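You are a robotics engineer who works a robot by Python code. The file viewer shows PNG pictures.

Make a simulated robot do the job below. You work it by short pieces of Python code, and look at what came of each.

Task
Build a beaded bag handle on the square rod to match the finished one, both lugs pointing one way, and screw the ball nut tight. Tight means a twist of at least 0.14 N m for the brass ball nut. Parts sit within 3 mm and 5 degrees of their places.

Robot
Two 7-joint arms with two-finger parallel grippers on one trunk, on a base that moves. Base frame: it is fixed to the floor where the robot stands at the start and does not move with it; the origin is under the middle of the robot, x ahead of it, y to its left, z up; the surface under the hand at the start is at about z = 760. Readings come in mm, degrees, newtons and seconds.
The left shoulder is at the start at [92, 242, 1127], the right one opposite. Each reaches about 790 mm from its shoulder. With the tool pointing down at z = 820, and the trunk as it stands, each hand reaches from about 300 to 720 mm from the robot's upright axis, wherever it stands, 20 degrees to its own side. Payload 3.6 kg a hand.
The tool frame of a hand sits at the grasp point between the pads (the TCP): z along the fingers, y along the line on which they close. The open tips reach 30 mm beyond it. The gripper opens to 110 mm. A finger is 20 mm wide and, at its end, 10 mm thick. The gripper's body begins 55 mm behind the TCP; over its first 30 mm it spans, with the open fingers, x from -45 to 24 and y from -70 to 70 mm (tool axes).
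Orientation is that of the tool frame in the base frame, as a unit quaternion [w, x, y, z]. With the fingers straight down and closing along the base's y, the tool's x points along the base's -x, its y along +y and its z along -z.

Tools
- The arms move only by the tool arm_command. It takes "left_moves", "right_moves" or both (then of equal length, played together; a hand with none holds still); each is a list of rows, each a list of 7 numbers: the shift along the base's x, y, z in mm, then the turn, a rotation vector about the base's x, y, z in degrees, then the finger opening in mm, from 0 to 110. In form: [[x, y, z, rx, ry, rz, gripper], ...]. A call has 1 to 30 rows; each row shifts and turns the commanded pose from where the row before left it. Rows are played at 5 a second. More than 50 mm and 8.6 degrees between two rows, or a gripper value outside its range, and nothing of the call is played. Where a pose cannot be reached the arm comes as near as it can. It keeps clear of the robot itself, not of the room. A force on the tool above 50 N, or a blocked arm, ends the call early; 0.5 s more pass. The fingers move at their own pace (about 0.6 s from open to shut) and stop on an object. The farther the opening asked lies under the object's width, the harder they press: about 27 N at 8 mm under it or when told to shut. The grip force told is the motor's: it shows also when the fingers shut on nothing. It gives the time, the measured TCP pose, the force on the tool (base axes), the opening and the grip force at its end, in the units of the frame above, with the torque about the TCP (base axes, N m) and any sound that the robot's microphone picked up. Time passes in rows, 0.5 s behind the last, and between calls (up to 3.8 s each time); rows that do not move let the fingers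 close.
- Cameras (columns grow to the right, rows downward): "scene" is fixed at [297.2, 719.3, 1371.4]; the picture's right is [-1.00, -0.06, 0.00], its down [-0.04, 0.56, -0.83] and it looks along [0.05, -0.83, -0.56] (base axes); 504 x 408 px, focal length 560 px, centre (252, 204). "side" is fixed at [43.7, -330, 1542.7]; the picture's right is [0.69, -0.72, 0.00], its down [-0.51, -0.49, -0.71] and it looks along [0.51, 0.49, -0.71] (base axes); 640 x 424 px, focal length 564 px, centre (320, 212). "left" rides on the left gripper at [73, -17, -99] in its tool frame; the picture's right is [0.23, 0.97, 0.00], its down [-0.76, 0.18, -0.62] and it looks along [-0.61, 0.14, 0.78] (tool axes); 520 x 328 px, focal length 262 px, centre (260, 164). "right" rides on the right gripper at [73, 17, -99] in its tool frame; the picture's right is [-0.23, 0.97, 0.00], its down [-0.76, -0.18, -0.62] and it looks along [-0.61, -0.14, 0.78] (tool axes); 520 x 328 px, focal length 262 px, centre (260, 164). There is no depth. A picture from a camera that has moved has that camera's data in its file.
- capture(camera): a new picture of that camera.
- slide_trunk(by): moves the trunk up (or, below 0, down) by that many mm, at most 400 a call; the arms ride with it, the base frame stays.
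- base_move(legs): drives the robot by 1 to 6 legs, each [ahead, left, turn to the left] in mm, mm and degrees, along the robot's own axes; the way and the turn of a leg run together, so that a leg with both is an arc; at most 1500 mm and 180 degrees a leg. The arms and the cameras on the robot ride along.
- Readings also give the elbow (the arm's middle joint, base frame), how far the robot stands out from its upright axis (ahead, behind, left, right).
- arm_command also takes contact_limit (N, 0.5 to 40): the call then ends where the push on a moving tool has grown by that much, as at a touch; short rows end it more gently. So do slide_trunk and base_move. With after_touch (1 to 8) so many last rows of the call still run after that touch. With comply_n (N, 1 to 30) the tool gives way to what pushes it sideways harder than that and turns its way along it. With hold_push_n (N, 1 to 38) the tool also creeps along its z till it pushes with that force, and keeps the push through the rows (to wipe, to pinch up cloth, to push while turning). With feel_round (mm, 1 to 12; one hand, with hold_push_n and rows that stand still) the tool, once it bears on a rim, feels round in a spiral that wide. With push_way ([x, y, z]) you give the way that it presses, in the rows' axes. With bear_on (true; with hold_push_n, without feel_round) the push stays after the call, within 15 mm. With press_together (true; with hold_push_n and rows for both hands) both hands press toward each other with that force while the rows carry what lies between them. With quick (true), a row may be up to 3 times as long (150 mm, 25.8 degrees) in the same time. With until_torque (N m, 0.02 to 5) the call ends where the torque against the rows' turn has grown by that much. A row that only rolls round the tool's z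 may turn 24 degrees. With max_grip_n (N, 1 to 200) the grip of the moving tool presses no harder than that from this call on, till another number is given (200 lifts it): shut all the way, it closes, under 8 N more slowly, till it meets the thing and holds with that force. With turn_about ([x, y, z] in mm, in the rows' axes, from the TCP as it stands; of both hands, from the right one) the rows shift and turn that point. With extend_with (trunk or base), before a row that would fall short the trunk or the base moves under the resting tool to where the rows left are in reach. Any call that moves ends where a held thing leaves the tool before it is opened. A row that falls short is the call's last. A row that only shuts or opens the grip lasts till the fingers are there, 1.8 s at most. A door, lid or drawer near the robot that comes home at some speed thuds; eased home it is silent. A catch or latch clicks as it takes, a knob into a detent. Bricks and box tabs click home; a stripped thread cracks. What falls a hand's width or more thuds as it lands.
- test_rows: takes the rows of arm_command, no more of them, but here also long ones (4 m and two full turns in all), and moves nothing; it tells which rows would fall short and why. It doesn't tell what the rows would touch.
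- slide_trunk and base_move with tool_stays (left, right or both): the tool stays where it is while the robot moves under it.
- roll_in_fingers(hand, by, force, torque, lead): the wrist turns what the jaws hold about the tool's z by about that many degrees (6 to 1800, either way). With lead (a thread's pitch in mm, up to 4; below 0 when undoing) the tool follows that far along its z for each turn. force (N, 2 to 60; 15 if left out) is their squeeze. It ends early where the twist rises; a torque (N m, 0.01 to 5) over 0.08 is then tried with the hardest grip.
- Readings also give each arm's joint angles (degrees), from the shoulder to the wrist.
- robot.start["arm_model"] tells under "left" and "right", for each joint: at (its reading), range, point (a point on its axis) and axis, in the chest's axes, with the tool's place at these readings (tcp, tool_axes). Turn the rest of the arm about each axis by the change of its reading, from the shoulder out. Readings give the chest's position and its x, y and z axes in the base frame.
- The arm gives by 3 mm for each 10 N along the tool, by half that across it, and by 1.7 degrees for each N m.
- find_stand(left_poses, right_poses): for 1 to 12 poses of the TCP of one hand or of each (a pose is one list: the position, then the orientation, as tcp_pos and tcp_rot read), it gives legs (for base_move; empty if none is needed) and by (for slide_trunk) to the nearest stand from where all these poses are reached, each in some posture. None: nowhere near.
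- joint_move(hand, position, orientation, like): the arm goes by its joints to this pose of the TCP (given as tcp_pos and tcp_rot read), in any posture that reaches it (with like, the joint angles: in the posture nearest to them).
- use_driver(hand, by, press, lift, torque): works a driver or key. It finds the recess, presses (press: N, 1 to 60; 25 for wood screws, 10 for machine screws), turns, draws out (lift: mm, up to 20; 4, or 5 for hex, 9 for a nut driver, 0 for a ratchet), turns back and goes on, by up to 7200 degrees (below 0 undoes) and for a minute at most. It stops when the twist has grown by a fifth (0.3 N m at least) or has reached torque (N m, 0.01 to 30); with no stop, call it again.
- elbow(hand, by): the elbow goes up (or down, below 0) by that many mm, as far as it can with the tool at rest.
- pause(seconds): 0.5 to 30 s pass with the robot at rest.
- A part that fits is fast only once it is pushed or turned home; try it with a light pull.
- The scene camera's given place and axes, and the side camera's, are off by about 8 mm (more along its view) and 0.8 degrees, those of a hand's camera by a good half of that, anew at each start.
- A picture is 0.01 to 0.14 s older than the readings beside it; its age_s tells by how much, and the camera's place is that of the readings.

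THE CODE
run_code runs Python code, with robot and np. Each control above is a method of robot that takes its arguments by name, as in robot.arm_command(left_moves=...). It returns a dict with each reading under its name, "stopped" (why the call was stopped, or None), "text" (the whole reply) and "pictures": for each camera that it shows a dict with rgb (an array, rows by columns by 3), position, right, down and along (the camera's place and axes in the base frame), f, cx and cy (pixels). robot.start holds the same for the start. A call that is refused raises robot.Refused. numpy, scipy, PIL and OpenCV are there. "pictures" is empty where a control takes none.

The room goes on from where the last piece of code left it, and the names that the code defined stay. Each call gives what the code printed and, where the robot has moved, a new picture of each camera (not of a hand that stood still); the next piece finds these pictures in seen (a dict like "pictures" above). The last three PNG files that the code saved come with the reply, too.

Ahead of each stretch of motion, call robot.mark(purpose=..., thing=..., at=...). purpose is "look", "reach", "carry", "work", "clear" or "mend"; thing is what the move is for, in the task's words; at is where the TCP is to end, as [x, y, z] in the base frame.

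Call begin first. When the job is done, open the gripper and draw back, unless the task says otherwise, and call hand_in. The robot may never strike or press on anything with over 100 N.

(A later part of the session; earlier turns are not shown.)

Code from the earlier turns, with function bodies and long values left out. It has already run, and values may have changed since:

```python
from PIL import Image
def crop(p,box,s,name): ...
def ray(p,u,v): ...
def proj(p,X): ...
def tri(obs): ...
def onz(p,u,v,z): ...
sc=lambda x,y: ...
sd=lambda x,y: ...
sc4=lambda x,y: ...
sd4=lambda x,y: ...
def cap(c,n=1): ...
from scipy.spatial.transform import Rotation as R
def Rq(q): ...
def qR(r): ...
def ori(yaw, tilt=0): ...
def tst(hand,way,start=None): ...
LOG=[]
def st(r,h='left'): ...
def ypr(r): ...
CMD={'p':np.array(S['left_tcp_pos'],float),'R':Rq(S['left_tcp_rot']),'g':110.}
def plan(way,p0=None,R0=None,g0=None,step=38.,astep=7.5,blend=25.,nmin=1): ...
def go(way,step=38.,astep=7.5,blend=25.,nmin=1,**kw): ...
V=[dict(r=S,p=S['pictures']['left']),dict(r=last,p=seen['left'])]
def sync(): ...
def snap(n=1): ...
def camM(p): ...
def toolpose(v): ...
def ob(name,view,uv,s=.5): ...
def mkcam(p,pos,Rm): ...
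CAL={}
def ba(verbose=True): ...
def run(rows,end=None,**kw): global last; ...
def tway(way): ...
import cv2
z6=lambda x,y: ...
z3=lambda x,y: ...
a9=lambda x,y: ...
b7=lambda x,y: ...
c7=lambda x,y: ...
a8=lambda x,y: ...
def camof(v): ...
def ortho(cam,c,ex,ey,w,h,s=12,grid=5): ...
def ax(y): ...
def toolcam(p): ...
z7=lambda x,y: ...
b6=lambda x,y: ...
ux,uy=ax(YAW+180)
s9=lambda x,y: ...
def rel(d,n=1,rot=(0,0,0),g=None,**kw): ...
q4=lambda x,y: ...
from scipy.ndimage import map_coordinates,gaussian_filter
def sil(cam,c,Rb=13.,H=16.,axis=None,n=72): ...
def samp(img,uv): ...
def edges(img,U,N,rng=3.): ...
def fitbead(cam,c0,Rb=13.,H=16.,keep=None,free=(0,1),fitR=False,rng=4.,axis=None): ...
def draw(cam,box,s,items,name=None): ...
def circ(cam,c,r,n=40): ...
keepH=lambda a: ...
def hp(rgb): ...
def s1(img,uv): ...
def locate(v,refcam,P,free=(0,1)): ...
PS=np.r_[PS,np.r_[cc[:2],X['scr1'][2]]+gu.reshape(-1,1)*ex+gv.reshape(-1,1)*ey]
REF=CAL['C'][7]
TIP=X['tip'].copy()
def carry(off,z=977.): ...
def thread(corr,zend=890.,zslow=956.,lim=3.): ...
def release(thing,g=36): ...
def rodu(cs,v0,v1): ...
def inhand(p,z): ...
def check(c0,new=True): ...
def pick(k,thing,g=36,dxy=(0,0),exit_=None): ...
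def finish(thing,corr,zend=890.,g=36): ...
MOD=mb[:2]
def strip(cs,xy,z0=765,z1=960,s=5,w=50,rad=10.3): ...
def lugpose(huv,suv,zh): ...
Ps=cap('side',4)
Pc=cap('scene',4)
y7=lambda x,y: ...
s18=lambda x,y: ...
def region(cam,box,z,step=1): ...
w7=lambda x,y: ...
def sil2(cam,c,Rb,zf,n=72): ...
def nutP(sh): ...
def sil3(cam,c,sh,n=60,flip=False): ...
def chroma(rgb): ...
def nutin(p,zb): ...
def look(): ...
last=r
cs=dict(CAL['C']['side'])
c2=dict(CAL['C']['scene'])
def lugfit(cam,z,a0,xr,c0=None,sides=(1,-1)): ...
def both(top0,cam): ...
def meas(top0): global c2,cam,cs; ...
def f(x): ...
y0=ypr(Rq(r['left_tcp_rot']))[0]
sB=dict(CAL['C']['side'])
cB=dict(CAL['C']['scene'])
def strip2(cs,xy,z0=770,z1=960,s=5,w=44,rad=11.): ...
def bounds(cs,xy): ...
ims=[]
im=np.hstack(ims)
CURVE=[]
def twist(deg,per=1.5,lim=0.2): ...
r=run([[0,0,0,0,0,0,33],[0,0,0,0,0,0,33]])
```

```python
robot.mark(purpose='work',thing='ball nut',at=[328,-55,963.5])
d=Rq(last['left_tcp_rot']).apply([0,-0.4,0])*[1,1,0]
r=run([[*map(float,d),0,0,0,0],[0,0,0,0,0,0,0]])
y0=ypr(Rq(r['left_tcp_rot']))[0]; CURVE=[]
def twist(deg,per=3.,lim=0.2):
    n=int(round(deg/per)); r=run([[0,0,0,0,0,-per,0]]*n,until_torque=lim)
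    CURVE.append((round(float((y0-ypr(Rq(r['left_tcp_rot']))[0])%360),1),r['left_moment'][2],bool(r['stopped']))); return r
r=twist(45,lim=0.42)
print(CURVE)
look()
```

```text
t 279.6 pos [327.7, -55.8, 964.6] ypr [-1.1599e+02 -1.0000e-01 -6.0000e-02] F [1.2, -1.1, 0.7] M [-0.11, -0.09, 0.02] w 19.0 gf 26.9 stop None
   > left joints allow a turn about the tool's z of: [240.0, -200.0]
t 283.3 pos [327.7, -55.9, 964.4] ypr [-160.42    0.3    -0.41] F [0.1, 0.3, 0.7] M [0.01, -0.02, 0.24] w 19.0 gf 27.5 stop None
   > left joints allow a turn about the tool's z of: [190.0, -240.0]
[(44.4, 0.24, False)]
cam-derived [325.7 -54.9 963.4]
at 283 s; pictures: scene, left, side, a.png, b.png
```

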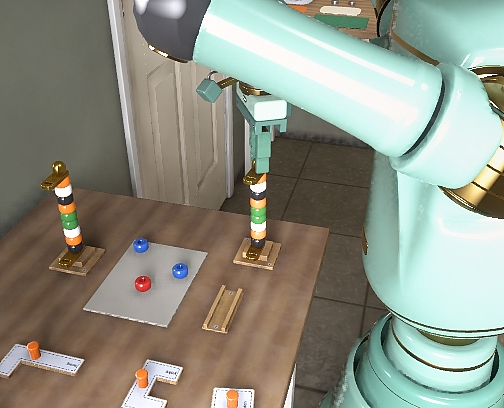

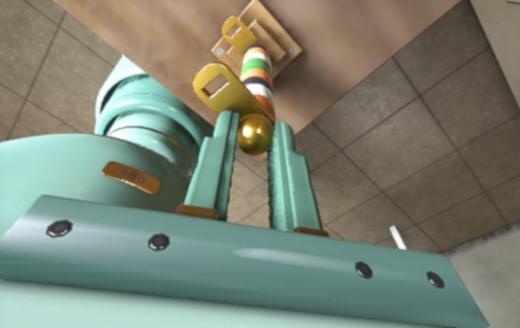

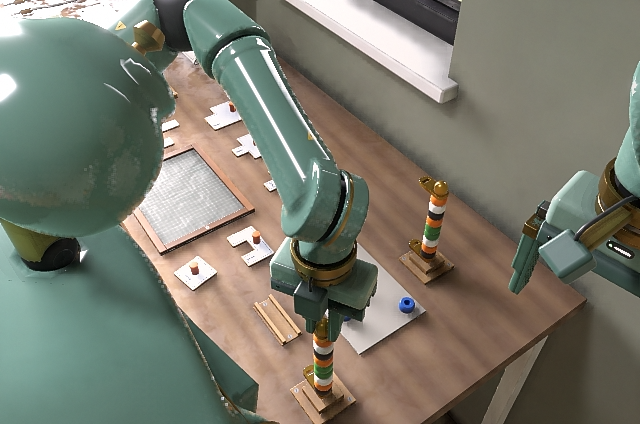

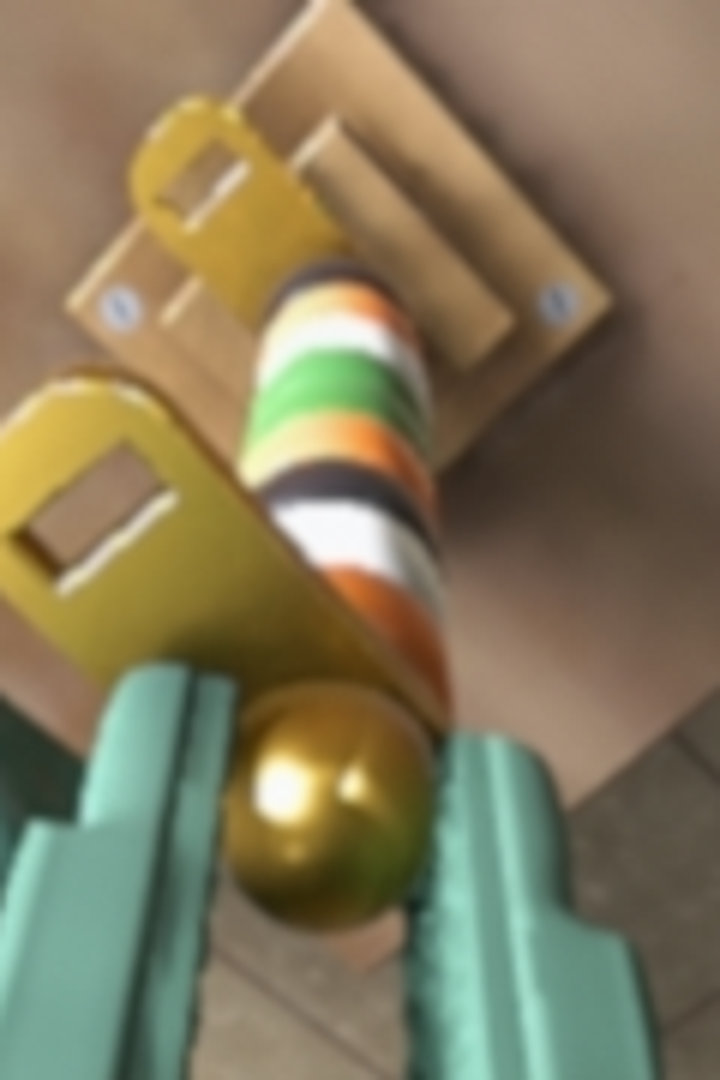

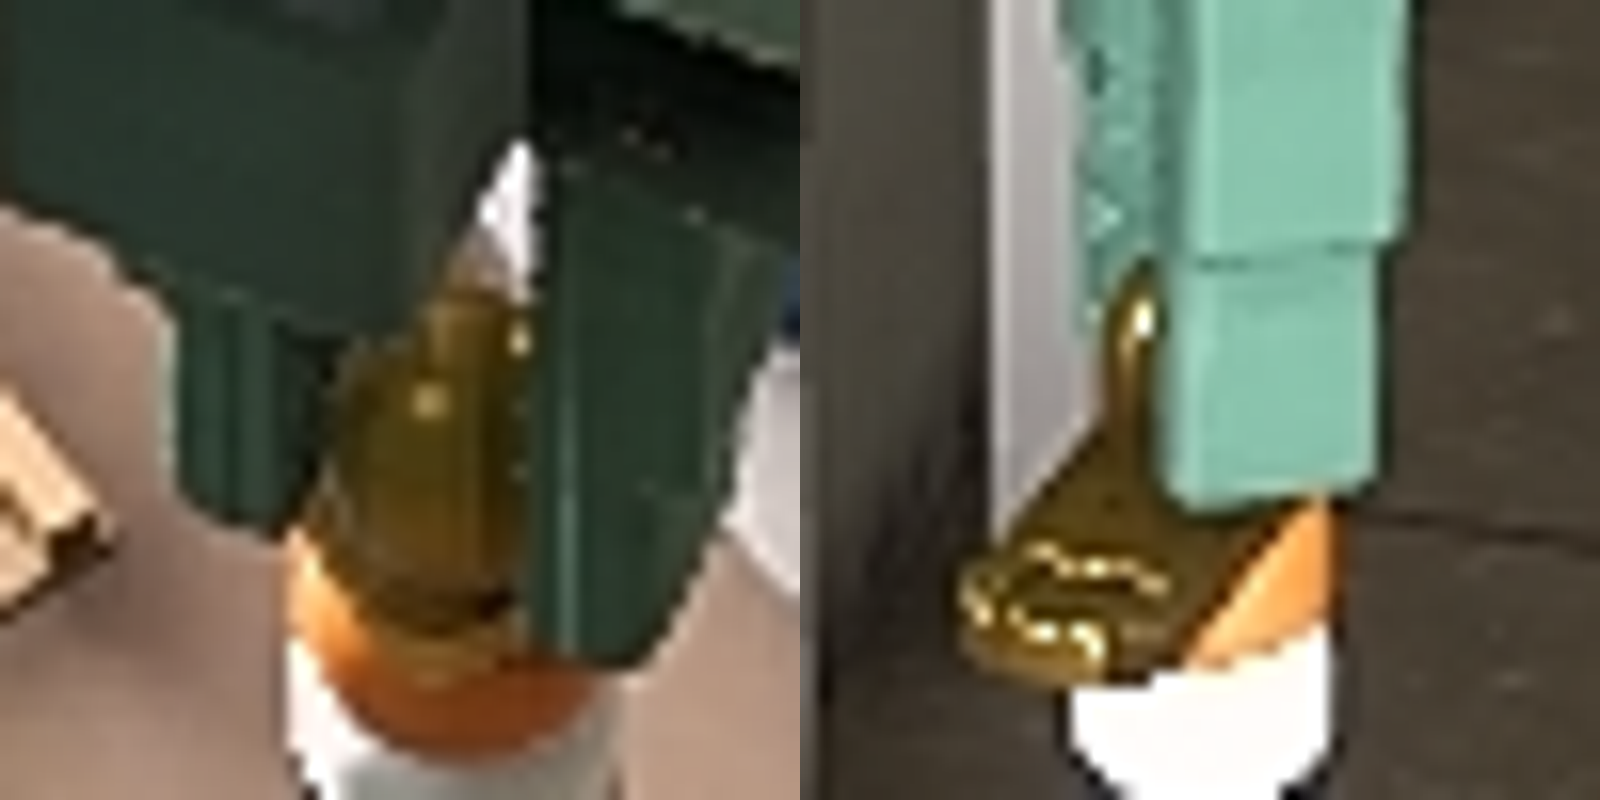

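```python
pA=cap('left',8)
im=Image.fromarray(pA['rgb'].astype(np.uint8))
im.resize((1040,656),Image.LANCZOS).save('a.png')
```

```text
at 283 s; pictures: a.png
```

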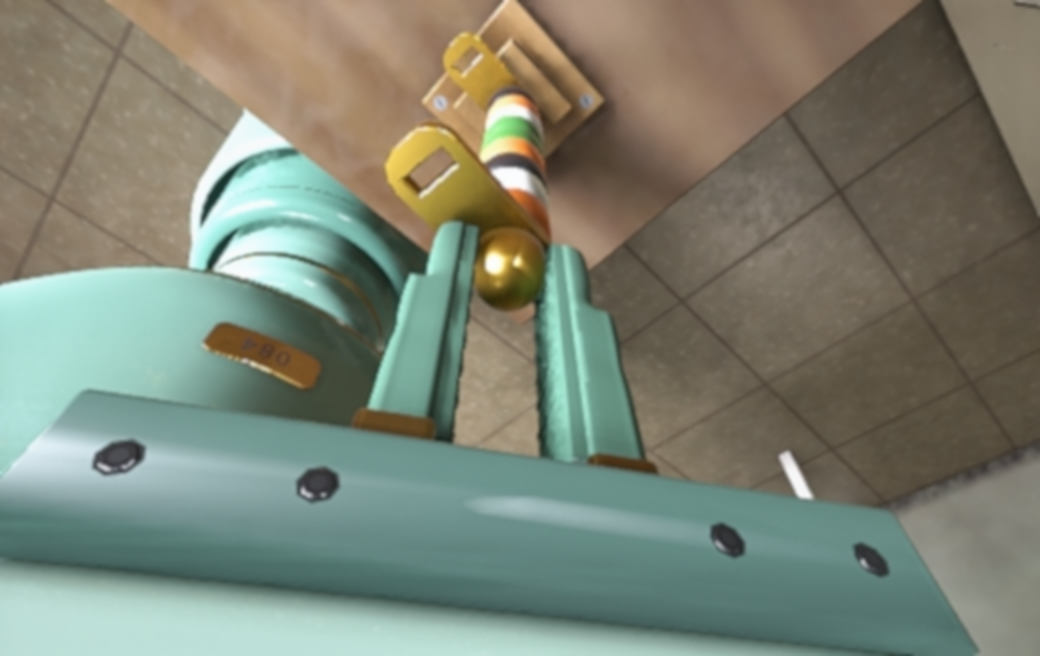

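```python
robot.mark(purpose="work", thing="ball nut", at=[327.7,-55.9,964.3])
r=twist(60,per=3.,lim=0.12)
print(CURVE)
print(r['text'])
```

```text
t 284.2 pos [327.9, -56.0, 964.3] ypr [-162.98    0.29   -0.42] F [-0.6, 0.4, 1.8] M [0.03, 0.0, 0.07] w 19.1 gf 27.0 stop stopped in row 3 (left hand): the torque grew by the amount asked; the commanded pose is now the measured one
   > left joints allow a turn about the tool's z of: [190.0, -240.0]
   > stopped in row 3 (left hand): the torque grew by the amount asked; the commanded pose is now the measured one
[(44.4, 0.24, False), (47.0, 0.07, True)]
clock: 284.2
left_tcp_pos: [327.9, -56.0, 964.3]
left_tcp_rot: [-0.004, 0.989, 0.148, 0.002]
left_force: [-0.6, 0.4, 1.8]
left_moment: [0.03, 0.0, 0.07]
left_grip_width: 19.1
left_gripper_force: 27.0
left_joint angles: [123.9, 0.0, -102.9, 112.7, 131.1, -83.9, -31.7]
left_elbow: [380.7, 213.8, 1244.1]
right_tcp_pos: [397.2, -296.1, 1152.2]
right_tcp_rot: [0.0, 0.0, 1.0, 0.001]
right_force: [-1.1, 0.5, -0.7]
right_moment: [0.01, 0.01, -0.02]
right_grip_width: 109.7
right_gripper_force: 0.1
right_joint angles: [168.6, 55.9, -130.9, 114.2, -91.6, 116.4, -172.1]
right_elbow: [182.0, -487.3, 1303.8]
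left joints allow a turn about the tool's z of: [190.0, -240.0]
trunk travel left (down, up): [-248.0, 515.0]
robot x, y, heading: [-0.5, -0.4, 0.2]
stands out: [453.0, 315.0, 300.0, 565.0]
chest position: [72.6, -0.6, 1134.6]
chest axes: [[0.9801, 0.0, -0.1985], [0.0001, 1.0, 0.0002], [0.1985, -0.0002, 0.9801]]
stopped in row 3 (left hand): the torque grew by the amount asked; the commanded pose is now the measured one
at 284 s; pictures: scene, side
```

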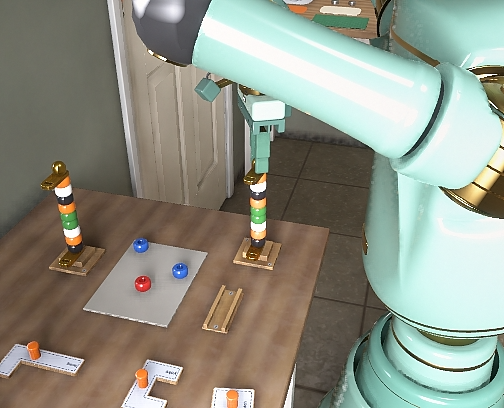

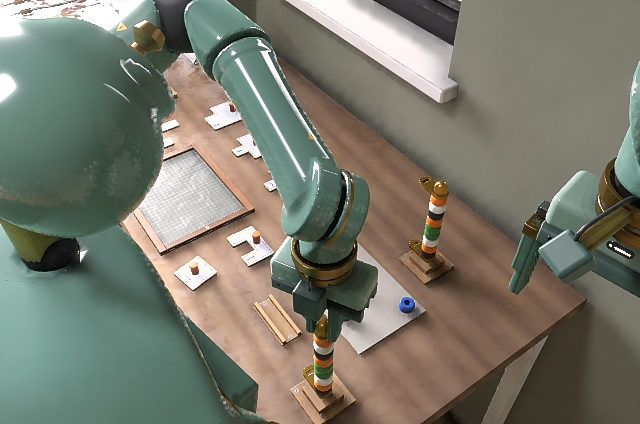

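```python
r=twist(15,per=1.,lim=0.28)
print(CURVE)
```

```text
t 285.2 pos [327.7, -56.1, 964.3] ypr [-164.02    0.19   -0.55] F [-0.7, 0.5, 1.4] M [0.05, 0.0, 0.06] w 18.9 gf 27.3 stop stopped in row 3 (left hand): the torque grew by the amount asked; the commanded pose is now the measured one
   > left joints allow a turn about the tool's z of: [190.0, -250.0]
   > stopped in row 3 (left hand): the torque grew by the amount asked; the commanded pose is now the measured one
[(44.4, 0.24, False), (47.0, 0.07, True), (48.0, 0.06, True)]
at 285 s; pictures: scene, side
```

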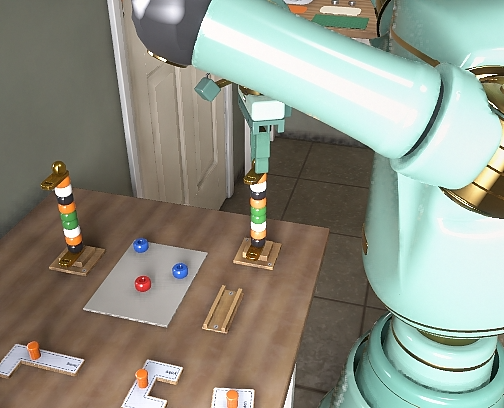

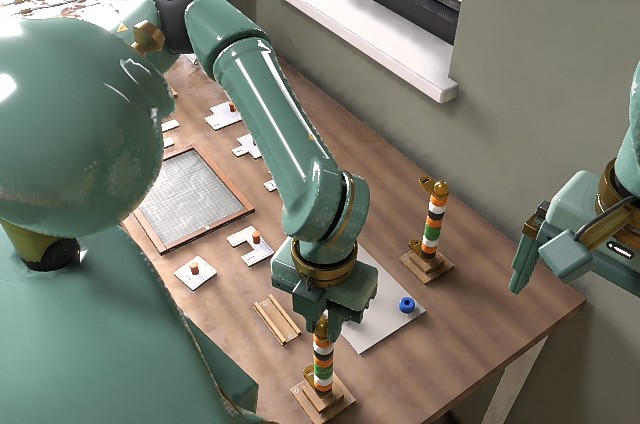

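```python
r=twist(30,per=1.5,lim=0.40)
print(CURVE)
```

```text
t 290.3 pos [327.1, -55.6, 963.9] ypr [ 1.6633e+02  6.0000e-02 -4.7000e-01] F [-0.1, 0.8, 1.0] M [0.04, -0.01, 0.02] w 19.5 gf 27.1 stop None
   > left joints allow a turn about the tool's z of: [160.0, -280.0]
[(44.4, 0.24, False), (47.0, 0.07, True), (48.0, 0.06, True), (77.7, 0.02, False)]
at 290 s; pictures: scene, left, side
```

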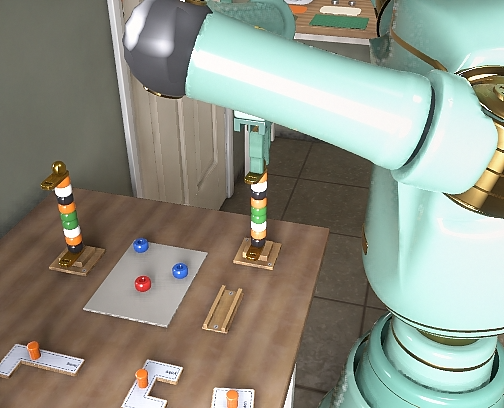

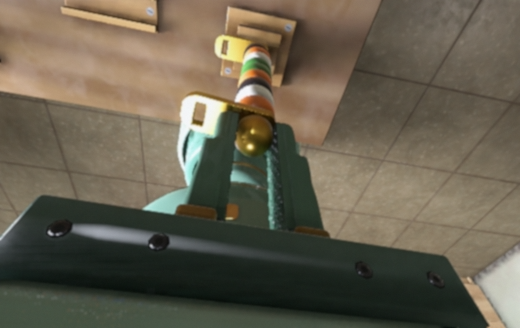

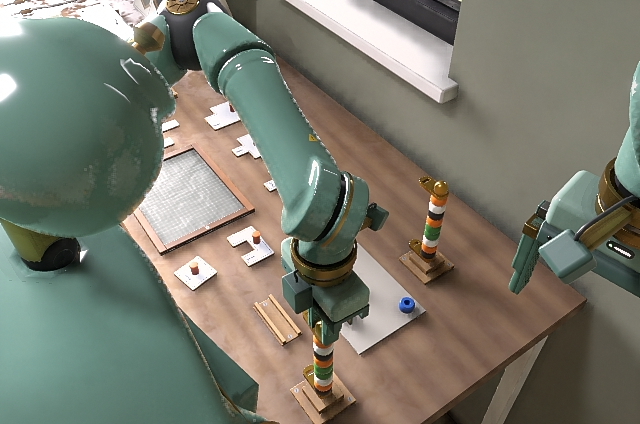

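```python
print(r['text'])
print([k for k in r.keys()])
pB=cap('left',8)
crop(pB,(160,0,360,170),5,'a.png')
cs=dict(CAL['C']['side']); cs['rgb']=cap('side',6)['rgb']; c2=dict(CAL['C']['scene']); c2['rgb']=cap('scene',6)['rgb']
a=crop(cs,(280,290,370,424),6,'b.png'); b=crop(c2,(215,140,305,274),6,'b.png')
Image.fromarray(np.hstack([np.array(a),np.array(b)])).save('b.png')
for i,l in enumerate(LOG[-14:]):
    print(l['clock'],l['left_tcp_pos'],np.round(ypr(Rq(l['left_tcp_rot'])),1),l['left_force'],l['left_moment'],l['left_grip_width'],l['stopped'])
```

```text
clock: 290.3
left_tcp_pos: [327.1, -55.6, 963.9]
left_tcp_rot: [-0.004, 0.993, -0.119, 0.001]
left_force: [-0.1, 0.8, 1.0]
left_moment: [0.04, -0.01, 0.02]
left_grip_width: 19.5
left_gripper_force: 27.1
left_joint angles: [117.8, 1.0, -98.1, 112.8, 129.9, -92.3, -57.1]
left_elbow: [392.5, 218.2, 1215.0]
right_tcp_pos: [397.4, -296.0, 1152.1]
right_tcp_rot: [0.0, 0.0, 1.0, 0.001]
right_force: [-0.1, -0.5, -1.5]
right_moment: [0.01, 0.0, 0.0]
right_grip_width: 109.7
right_gripper_force: 0.0
right_joint angles: [168.6, 55.9, -130.9, 114.2, -91.6, 116.4, -172.1]
right_elbow: [182.0, -487.3, 1303.8]
left joints allow a turn about the tool's z of: [160.0, -280.0]
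trunk travel left (down, up): [-248.0, 515.0]
robot x, y, heading: [-0.5, -0.4, 0.2]
stands out: [462.0, 315.0, 300.0, 565.0]
chest position: [72.8, -0.6, 1134.6]
chest axes: [[0.9801, 0.0, -0.1987], [0.0, 1.0, 0.0001], [0.1987, -0.0001, 0.9801]]
['stopped', 'text', 'clock', 'left_tcp_pos', 'left_tcp_rot', 'left_force', 'left_moment', 'left_grip_width', 'left_gripper_force', 'left_joint angles', 'left_elbow', 'right_tcp_pos', 'right_tcp_rot', 'right_force', 'right_moment', 'right_grip_width', 'right_gripper_force', 'right_joint angles', 'right_elbow', "left joints allow a turn about the tool's z of", 'trunk travel left (down, up)', 'robot x, y, heading', 'stands out', 'chest position', 'chest axes', 'pictures']
268.0 [335.3, -35.0, 954.2] [-110.1   -0.    -0.2] [-0.1, 0.0, 0.4] [-0.02, -0.01, 0.02] 21.4 None
270.3 [331.4, -34.0, 955.5] [-102.1   -0.    -0.3] [0.1, -0.2, 0.4] [0.03, -0.04, -0.07] 21.0 None
271.2 [331.4, -34.3, 955.5] [-100.     0.1   -0.1] [0.5, -0.9, 0.0] [0.01, -0.02, -0.09] 21.0 None
272.0 [331.4, -33.3, 957.2] [-99.8   0.1  -0.1] [0.7, 0.2, -0.1] [-0.01, 0.02, -0.04] 33.2 None
273.7 [328.2, -54.8, 963.6] [-100.     0.2   -0.3] [-0.1, 1.0, 0.8] [0.01, 0.05, 0.0] 19.2 None
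275.7 [328.0, -54.4, 963.6] [-106.6    0.3   -0.2] [0.3, -0.3, -0.4] [0.02, -0.05, 0.12] 18.7 None
276.5 [328.5, -55.2, 963.4] [-109.3    0.3   -0.5] [-1.2, -0.2, 0.9] [0.01, 0.06, 0.11] 18.7 None
277.5 [328.1, -54.9, 963.4] [-115.3    0.    -0.3] [-0.2, 1.3, -1.5] [0.01, -0.01, 0.25] 18.7 None
278.2 [327.9, -56.3, 964.8] [-1.16e+02  1.00e-01 -4.00e-01] [0.5, 0.6, 0.2] [0.03, 0.0, 0.01] 32.5 None
279.6 [327.7, -55.8, 964.6] [-1.16e+02 -1.00e-01 -1.00e-01] [1.2, -1.1, 0.7] [-0.11, -0.09, 0.02] 19.0 None
283.3 [327.7, -55.9, 964.4] [-160.4    0.3   -0.4] [0.1, 0.3, 0.7] [0.01, -0.02, 0.24] 19.0 None
284.2 [327.9, -56.0, 964.3] [-163.     0.3   -0.4] [-0.6, 0.4, 1.8] [0.03, 0.0, 0.07] 19.1 stopped in row 3 (left hand): the torque grew by the amount asked; the commanded pose is now the measured one
285.2 [327.7, -56.1, 964.3] [-164.     0.2   -0.6] [-0.7, 0.5, 1.4] [0.05, 0.0, 0.06] 18.9 stopped in row 3 (left hand): the torque grew by the amount asked; the commanded pose is now the measured one
290.3 [327.1, -55.6, 963.9] [ 1.663e+02  1.000e-01 -5.000e-01] [-0.1, 0.8, 1.0] [0.04, -0.01, 0.02] 19.5 None
at 290 s; pictures: a.png, b.png
```

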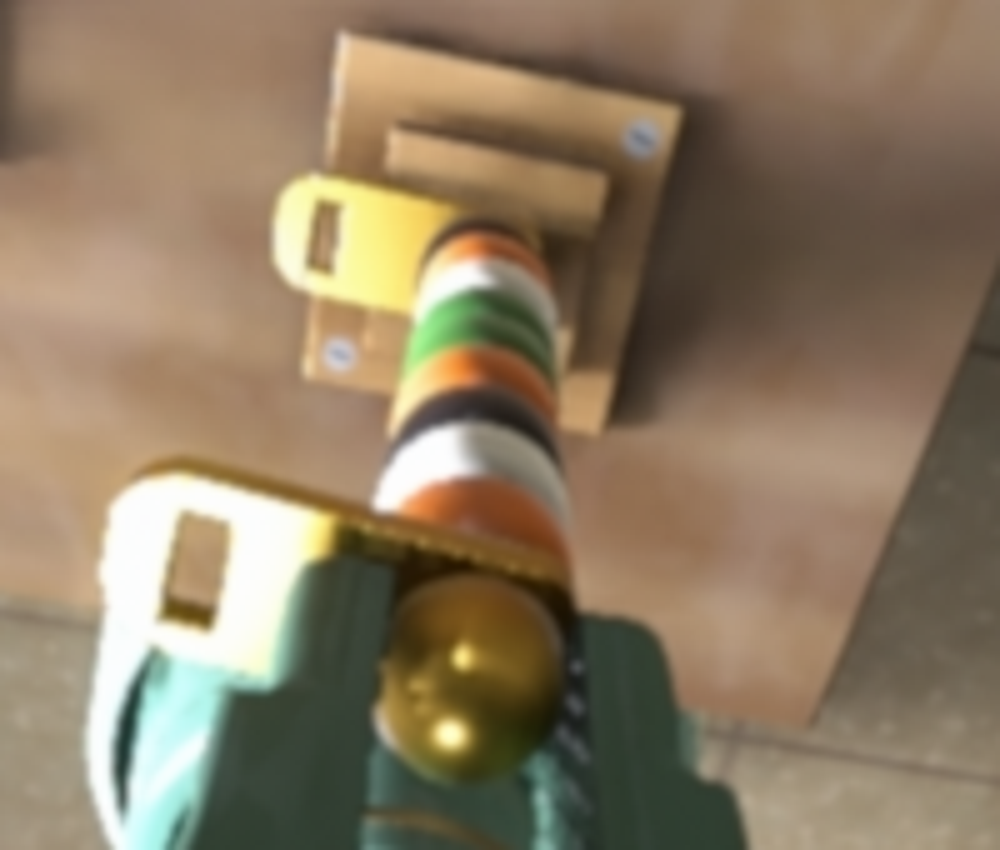

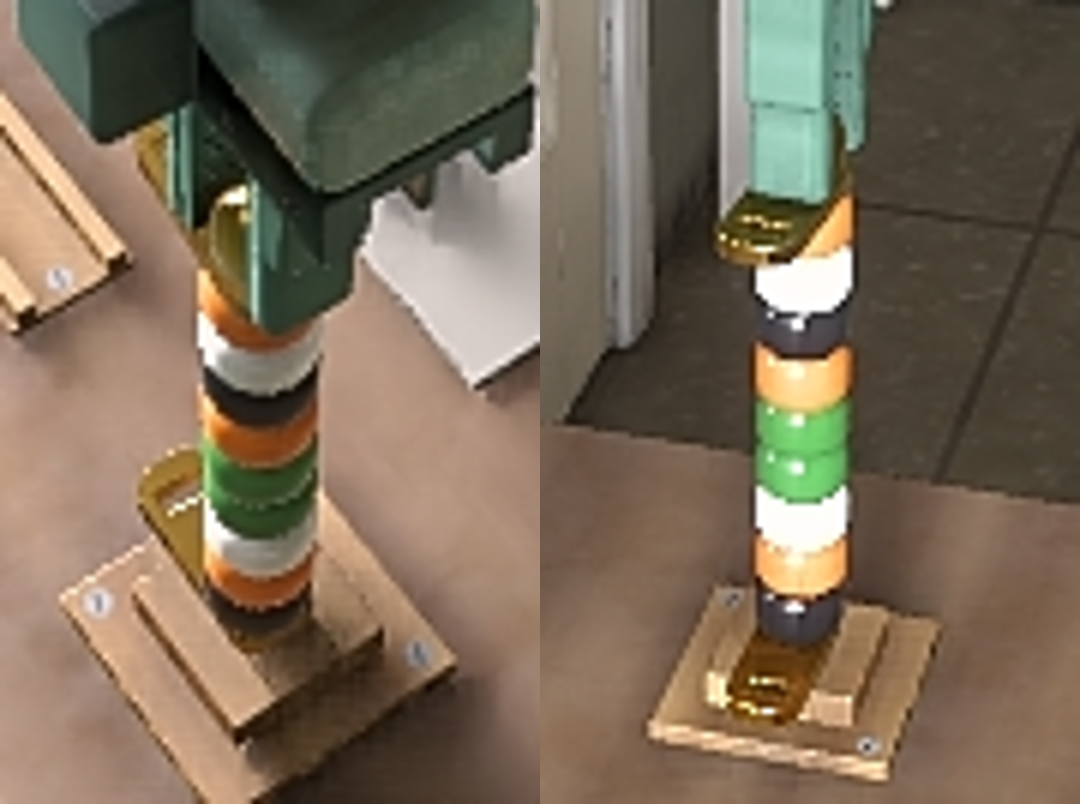

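```python
r=twist(24,per=1.5,lim=0.25)
print(CURVE)
```

```text
t 293.1 pos [329.2, -57.1, 964.0] ypr [ 1.5365e+02  9.0000e-02 -6.1000e-01] F [0.1, 0.7, 1.3] M [0.01, 0.06, 0.02] w 18.7 gf 26.9 stop stopped in row 10 (left hand): the torque grew by the amount asked; the commanded pose is now the measured one
   > left joints allow a turn about the tool's z of: [140.0, -290.0]
   > stopped in row 10 (left hand): the torque grew by the amount asked; the commanded pose is now the measured one
[(44.4, 0.24, False), (47.0, 0.07, True), (48.0, 0.06, True), (77.7, 0.02, False), (90.4, 0.02, True)]
at 293 s; pictures: scene, left, side
```

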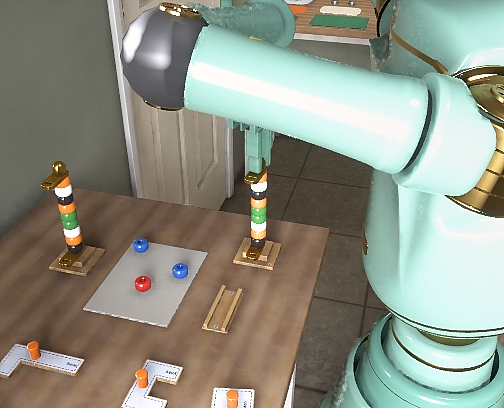

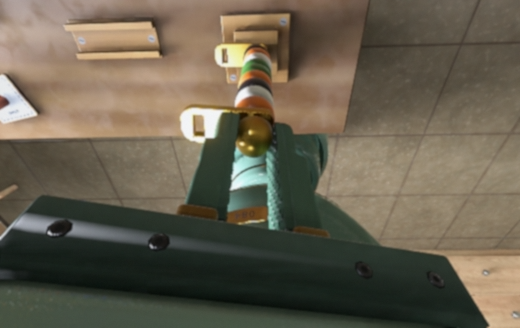

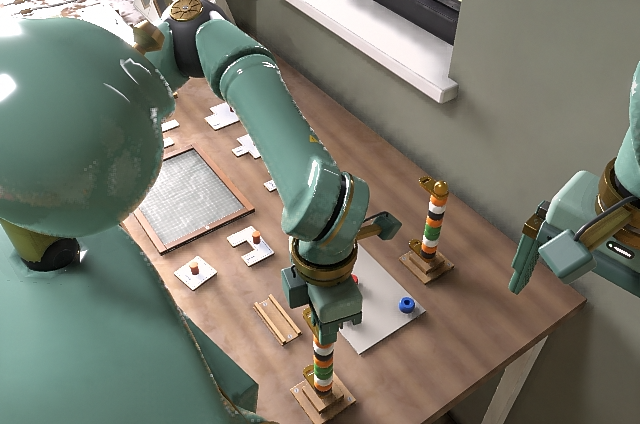

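```python
robot.mark(purpose="reach", thing="top lug", at=[335,-35,955.5])
sync()
Rn=CMD['R']; yaw=ypr(Rn)[0]; turn=(-109.5-yaw)%360; print(yaw,turn)
zt=-Rn.apply([0,0,1])
n=5
rows=[[0,0,0,0,0,0,34.],[ -1.0,1.5,2.0,0,0,0,34.]]+[[0,0,0,*map(float,zt*turn/n),34.]]*n
end=(CMD['p']+np.array([-1,1.5,2.]),R.from_rotvec(zt*turn,degrees=True)*Rn,34.)
r=run(rows,end)
a,b=meas(-7)
```

```text
153.64965431518948 96.85034568481052
t 295.0 pos [325.9, -55.7, 966.9] ypr [-109.12    0.6     0.15] F [-0.6, -0.1, 0.5] M [0.0, -0.01, 0.03] w 33.8 gf 0.1 stop None
   > left joints allow a turn about the tool's z of: [240.0, -190.0]
[-0.7   1.96  0.  ] 0.964
bottom (array([-0.84, -0.12, 10.87]), 0.13) top (array([-5.64,  0.7 , 10.69]), 0.1) diff -4.8
at 295 s; pictures: scene, left, side, a.png, b.png
```

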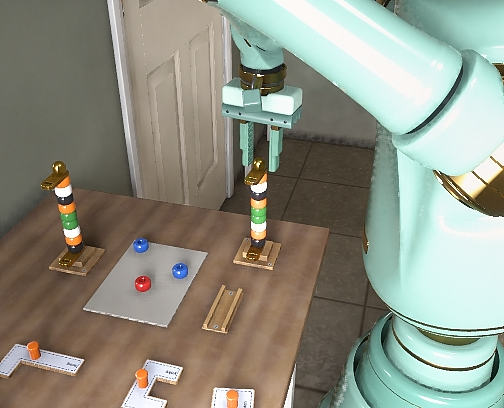

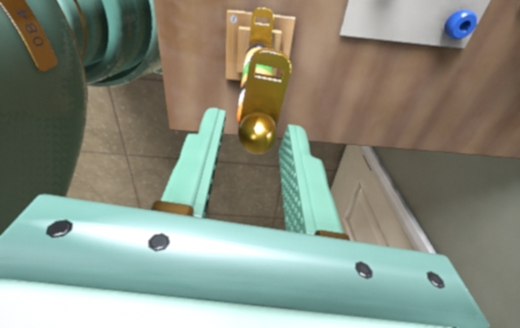

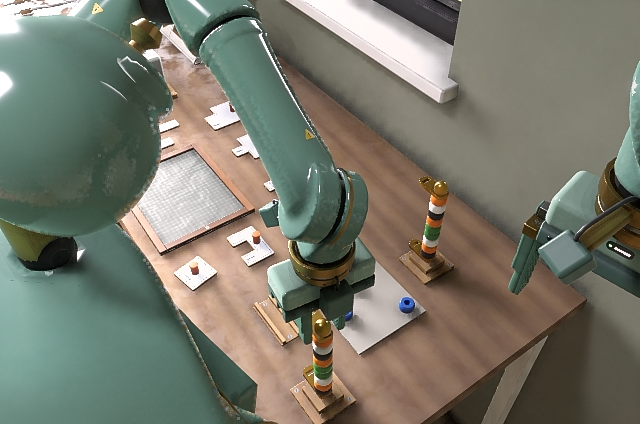

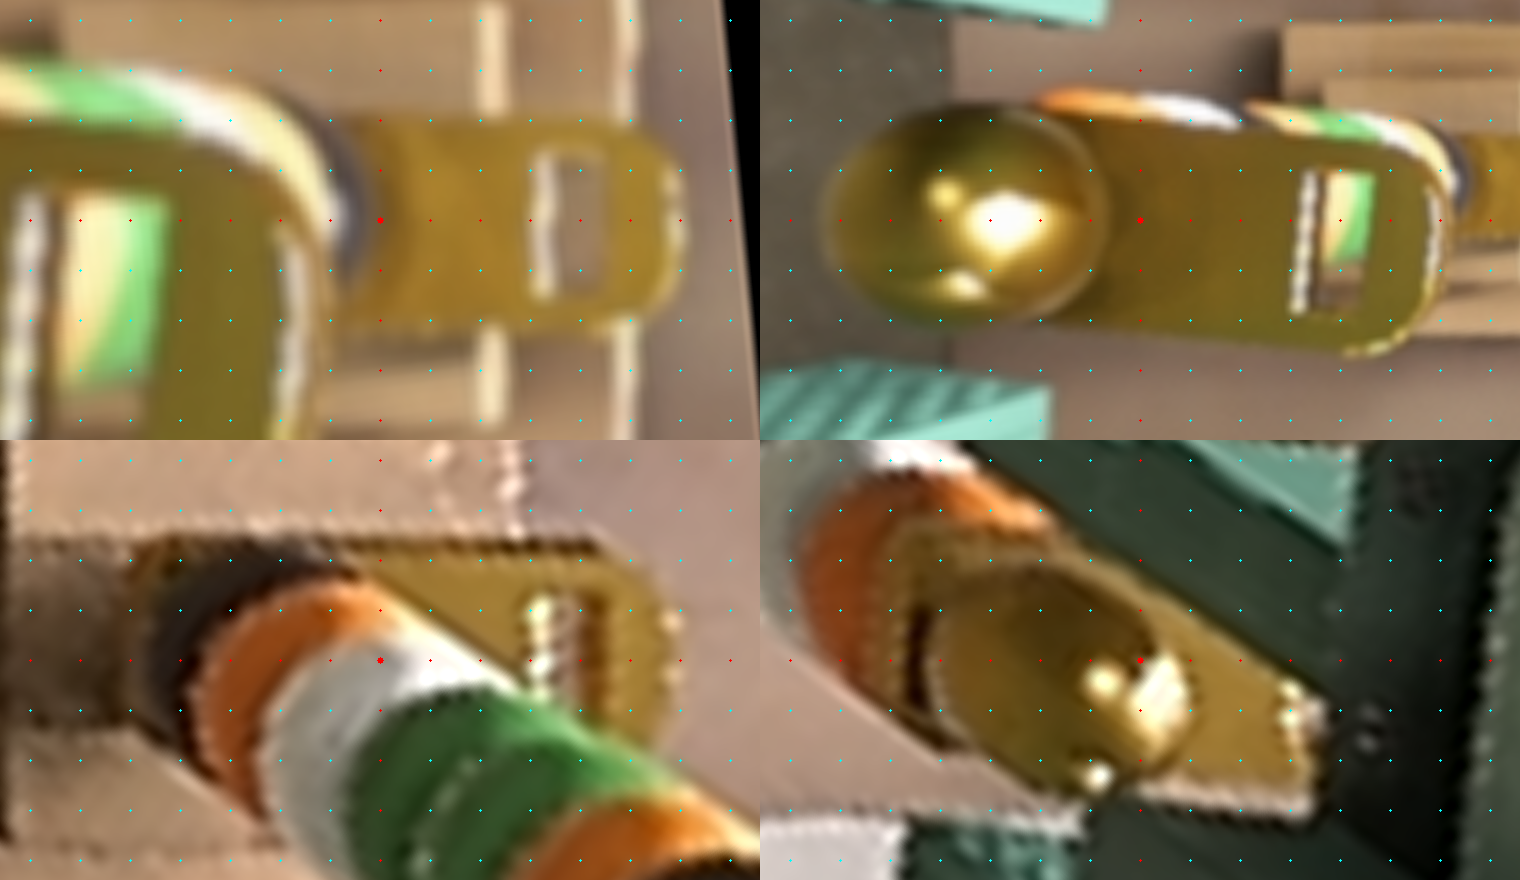

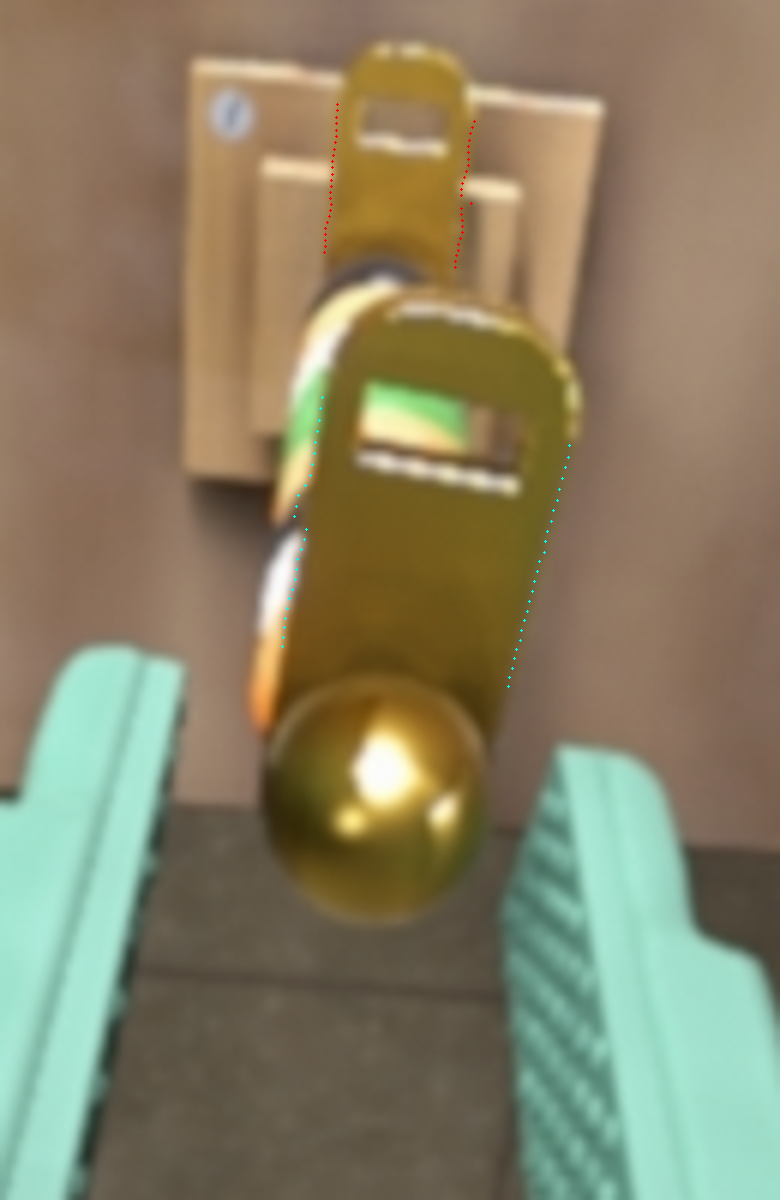

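```python
robot.mark(purpose="mend", thing="top lug", at=[333.9,-36.3,955.5])
sync()
r=go([(np.array([333.0,-39.0,964.0]),ori(-107.4,0),34.),(np.array([333.9,-36.3,955.5]),ori(-107.1,0),34.)],step=9.,blend=4.)
a,b=meas(-5.6)
d,q=locate(V[-1],REF,PS)
P=np.array(last['left_tcp_pos'])+d; Rn=Rq(last['left_tcp_rot']); Pt=P+Rn.apply([0,0,25.])
al=(Pt-TIP)@ux; la=(Pt-TIP)@uy
print('tool along',al,'lat',la,'lug lat there',b[1]+np.tan(np.radians(b[0]))*al)
```

```text
t 296.3 pos [335.8, -34.1, 954.8] ypr [-1.0766e+02 -7.0000e-02  9.0000e-02] F [-0.7, -0.3, -0.2] M [-0.01, 0.02, 0.01] w 33.8 gf 0.0 stop None
   > left joints allow a turn about the tool's z of: [240.0, -190.0]
[-2.02 -0.13  0.  ] 0.96
bottom (array([-1.94,  0.63, 10.62]), 0.16) top (array([-6.09,  0.94, 10.6 ]), 0.1) diff -4.15
tool along 19.169253764962743 lat -1.7402489751448245 lug lat there -1.105218436161743
at 296 s; pictures: scene, left, side, a.png, b.png
```

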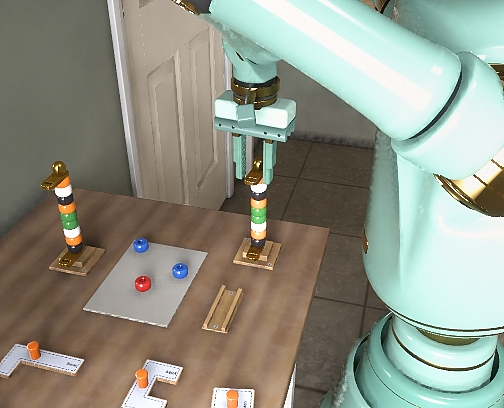

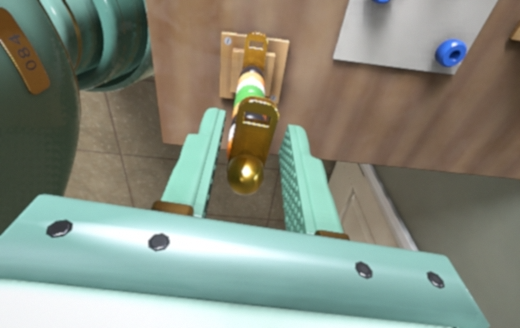

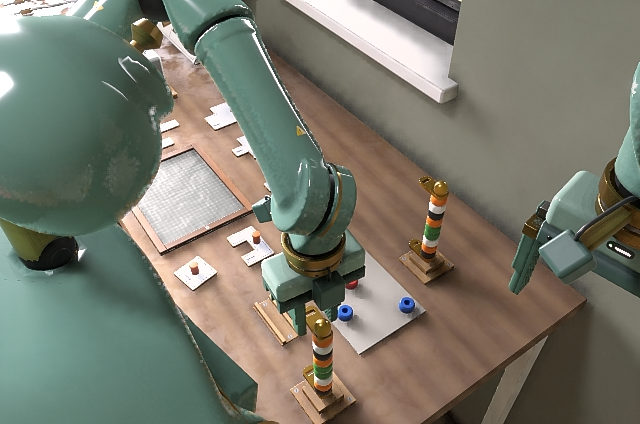

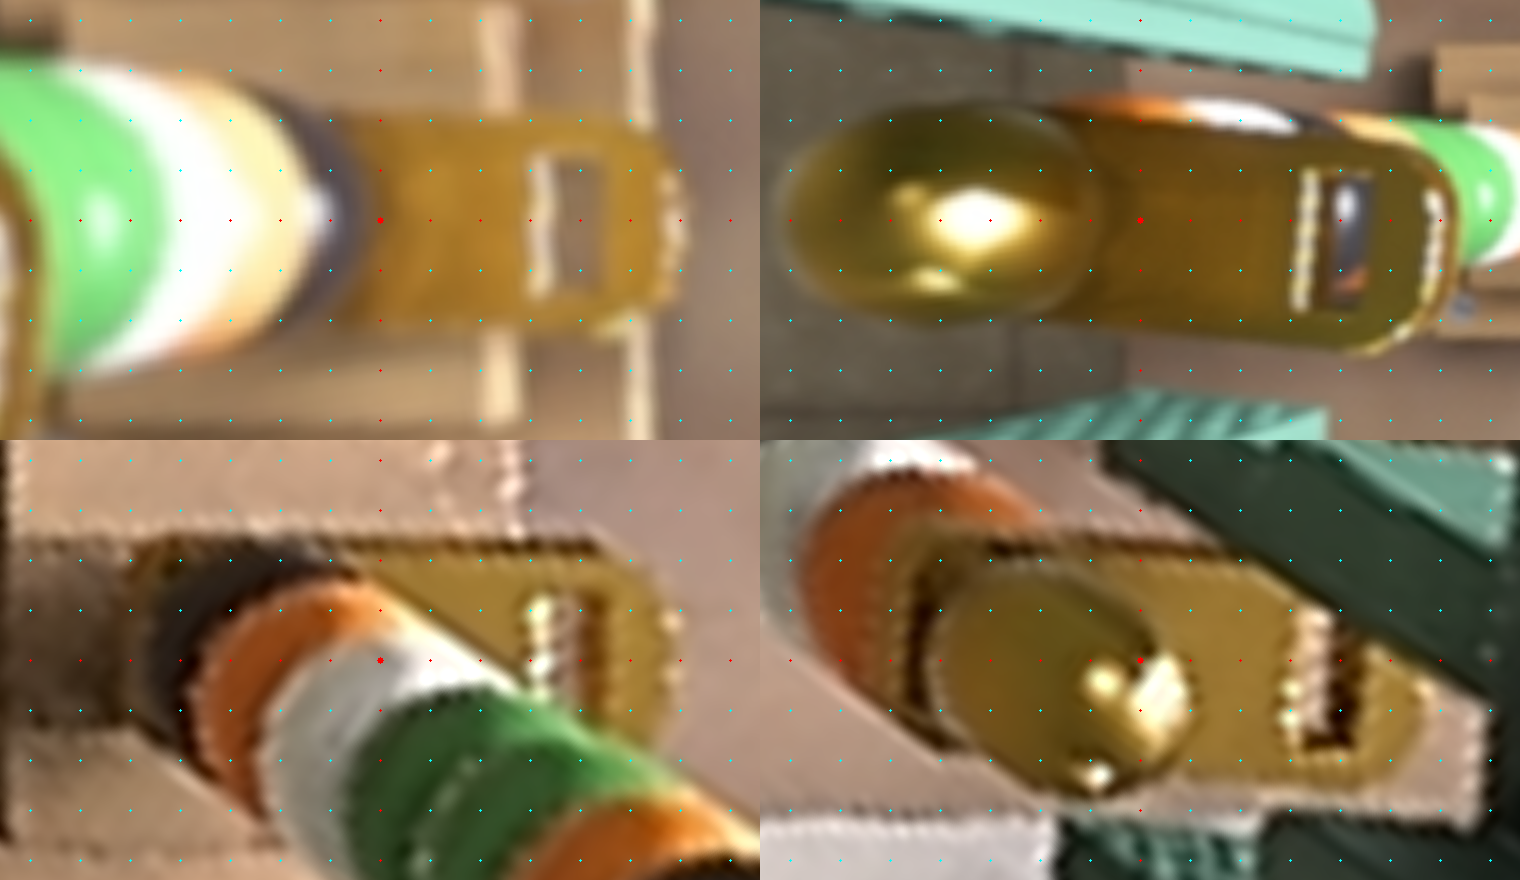

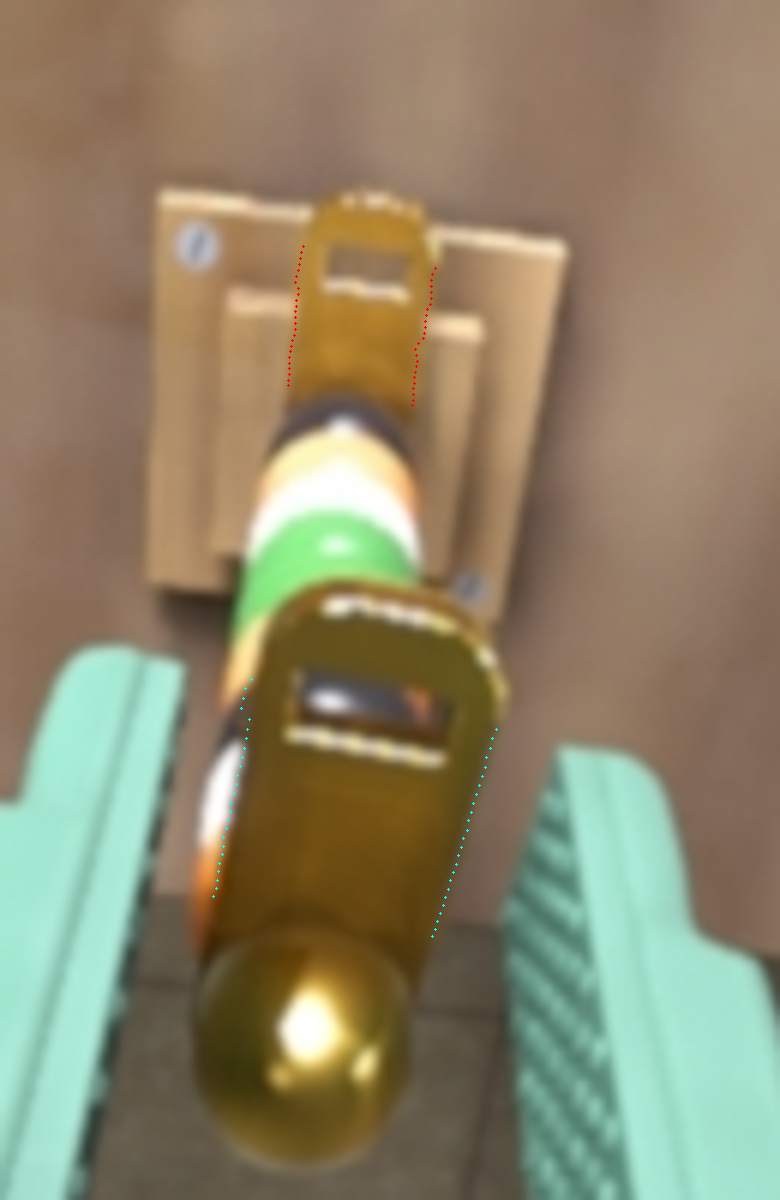

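```python
r=rel(0.6*uy,n=1,g=10.)
r=run([[0,0,0,0,0,0,10.]]*2) if r['left_gripper_force']<20 else r
sync()
ta=Rq(last['left_tcp_rot']).apply([-19.1,0,0]); print(ta)
r=run([[0,0,0,0,0,6.5/7,10.]]*7,turn_about=[float(x) for x in ta],until_torque=0.6)
a,b=meas(-0.3)
```

```text
t 296.9 pos [335.4, -34.2, 954.8] ypr [-1.0757e+02 -4.0000e-02  2.5000e-01] F [0.1, 0.0, 1.4] M [0.02, -0.08, 0.02] w 20.9 gf 27.4 stop None
   > left joints allow a turn about the tool's z of: [240.0, -190.0]
[-5.76456206e+00 -1.82093278e+01  1.43173402e-02]
t 298.5 pos [331.5, -33.9, 955.1] ypr [-101.52    0.12    0.39] F [0.8, 1.4, 2.3] M [0.0, -0.07, -0.11] w 20.9 gf 27.4 stop None
   > left joints allow a turn about the tool's z of: [250.0, -190.0]
[-0.22  0.21  0.  ] 0.965
bottom (array([ 1.44,  0.83, 10.62]), 0.18) top (array([ 2.32, -0.11, 10.6 ]), 0.19) diff 0.88
at 298 s; pictures: scene, left, side, a.png, b.png
```

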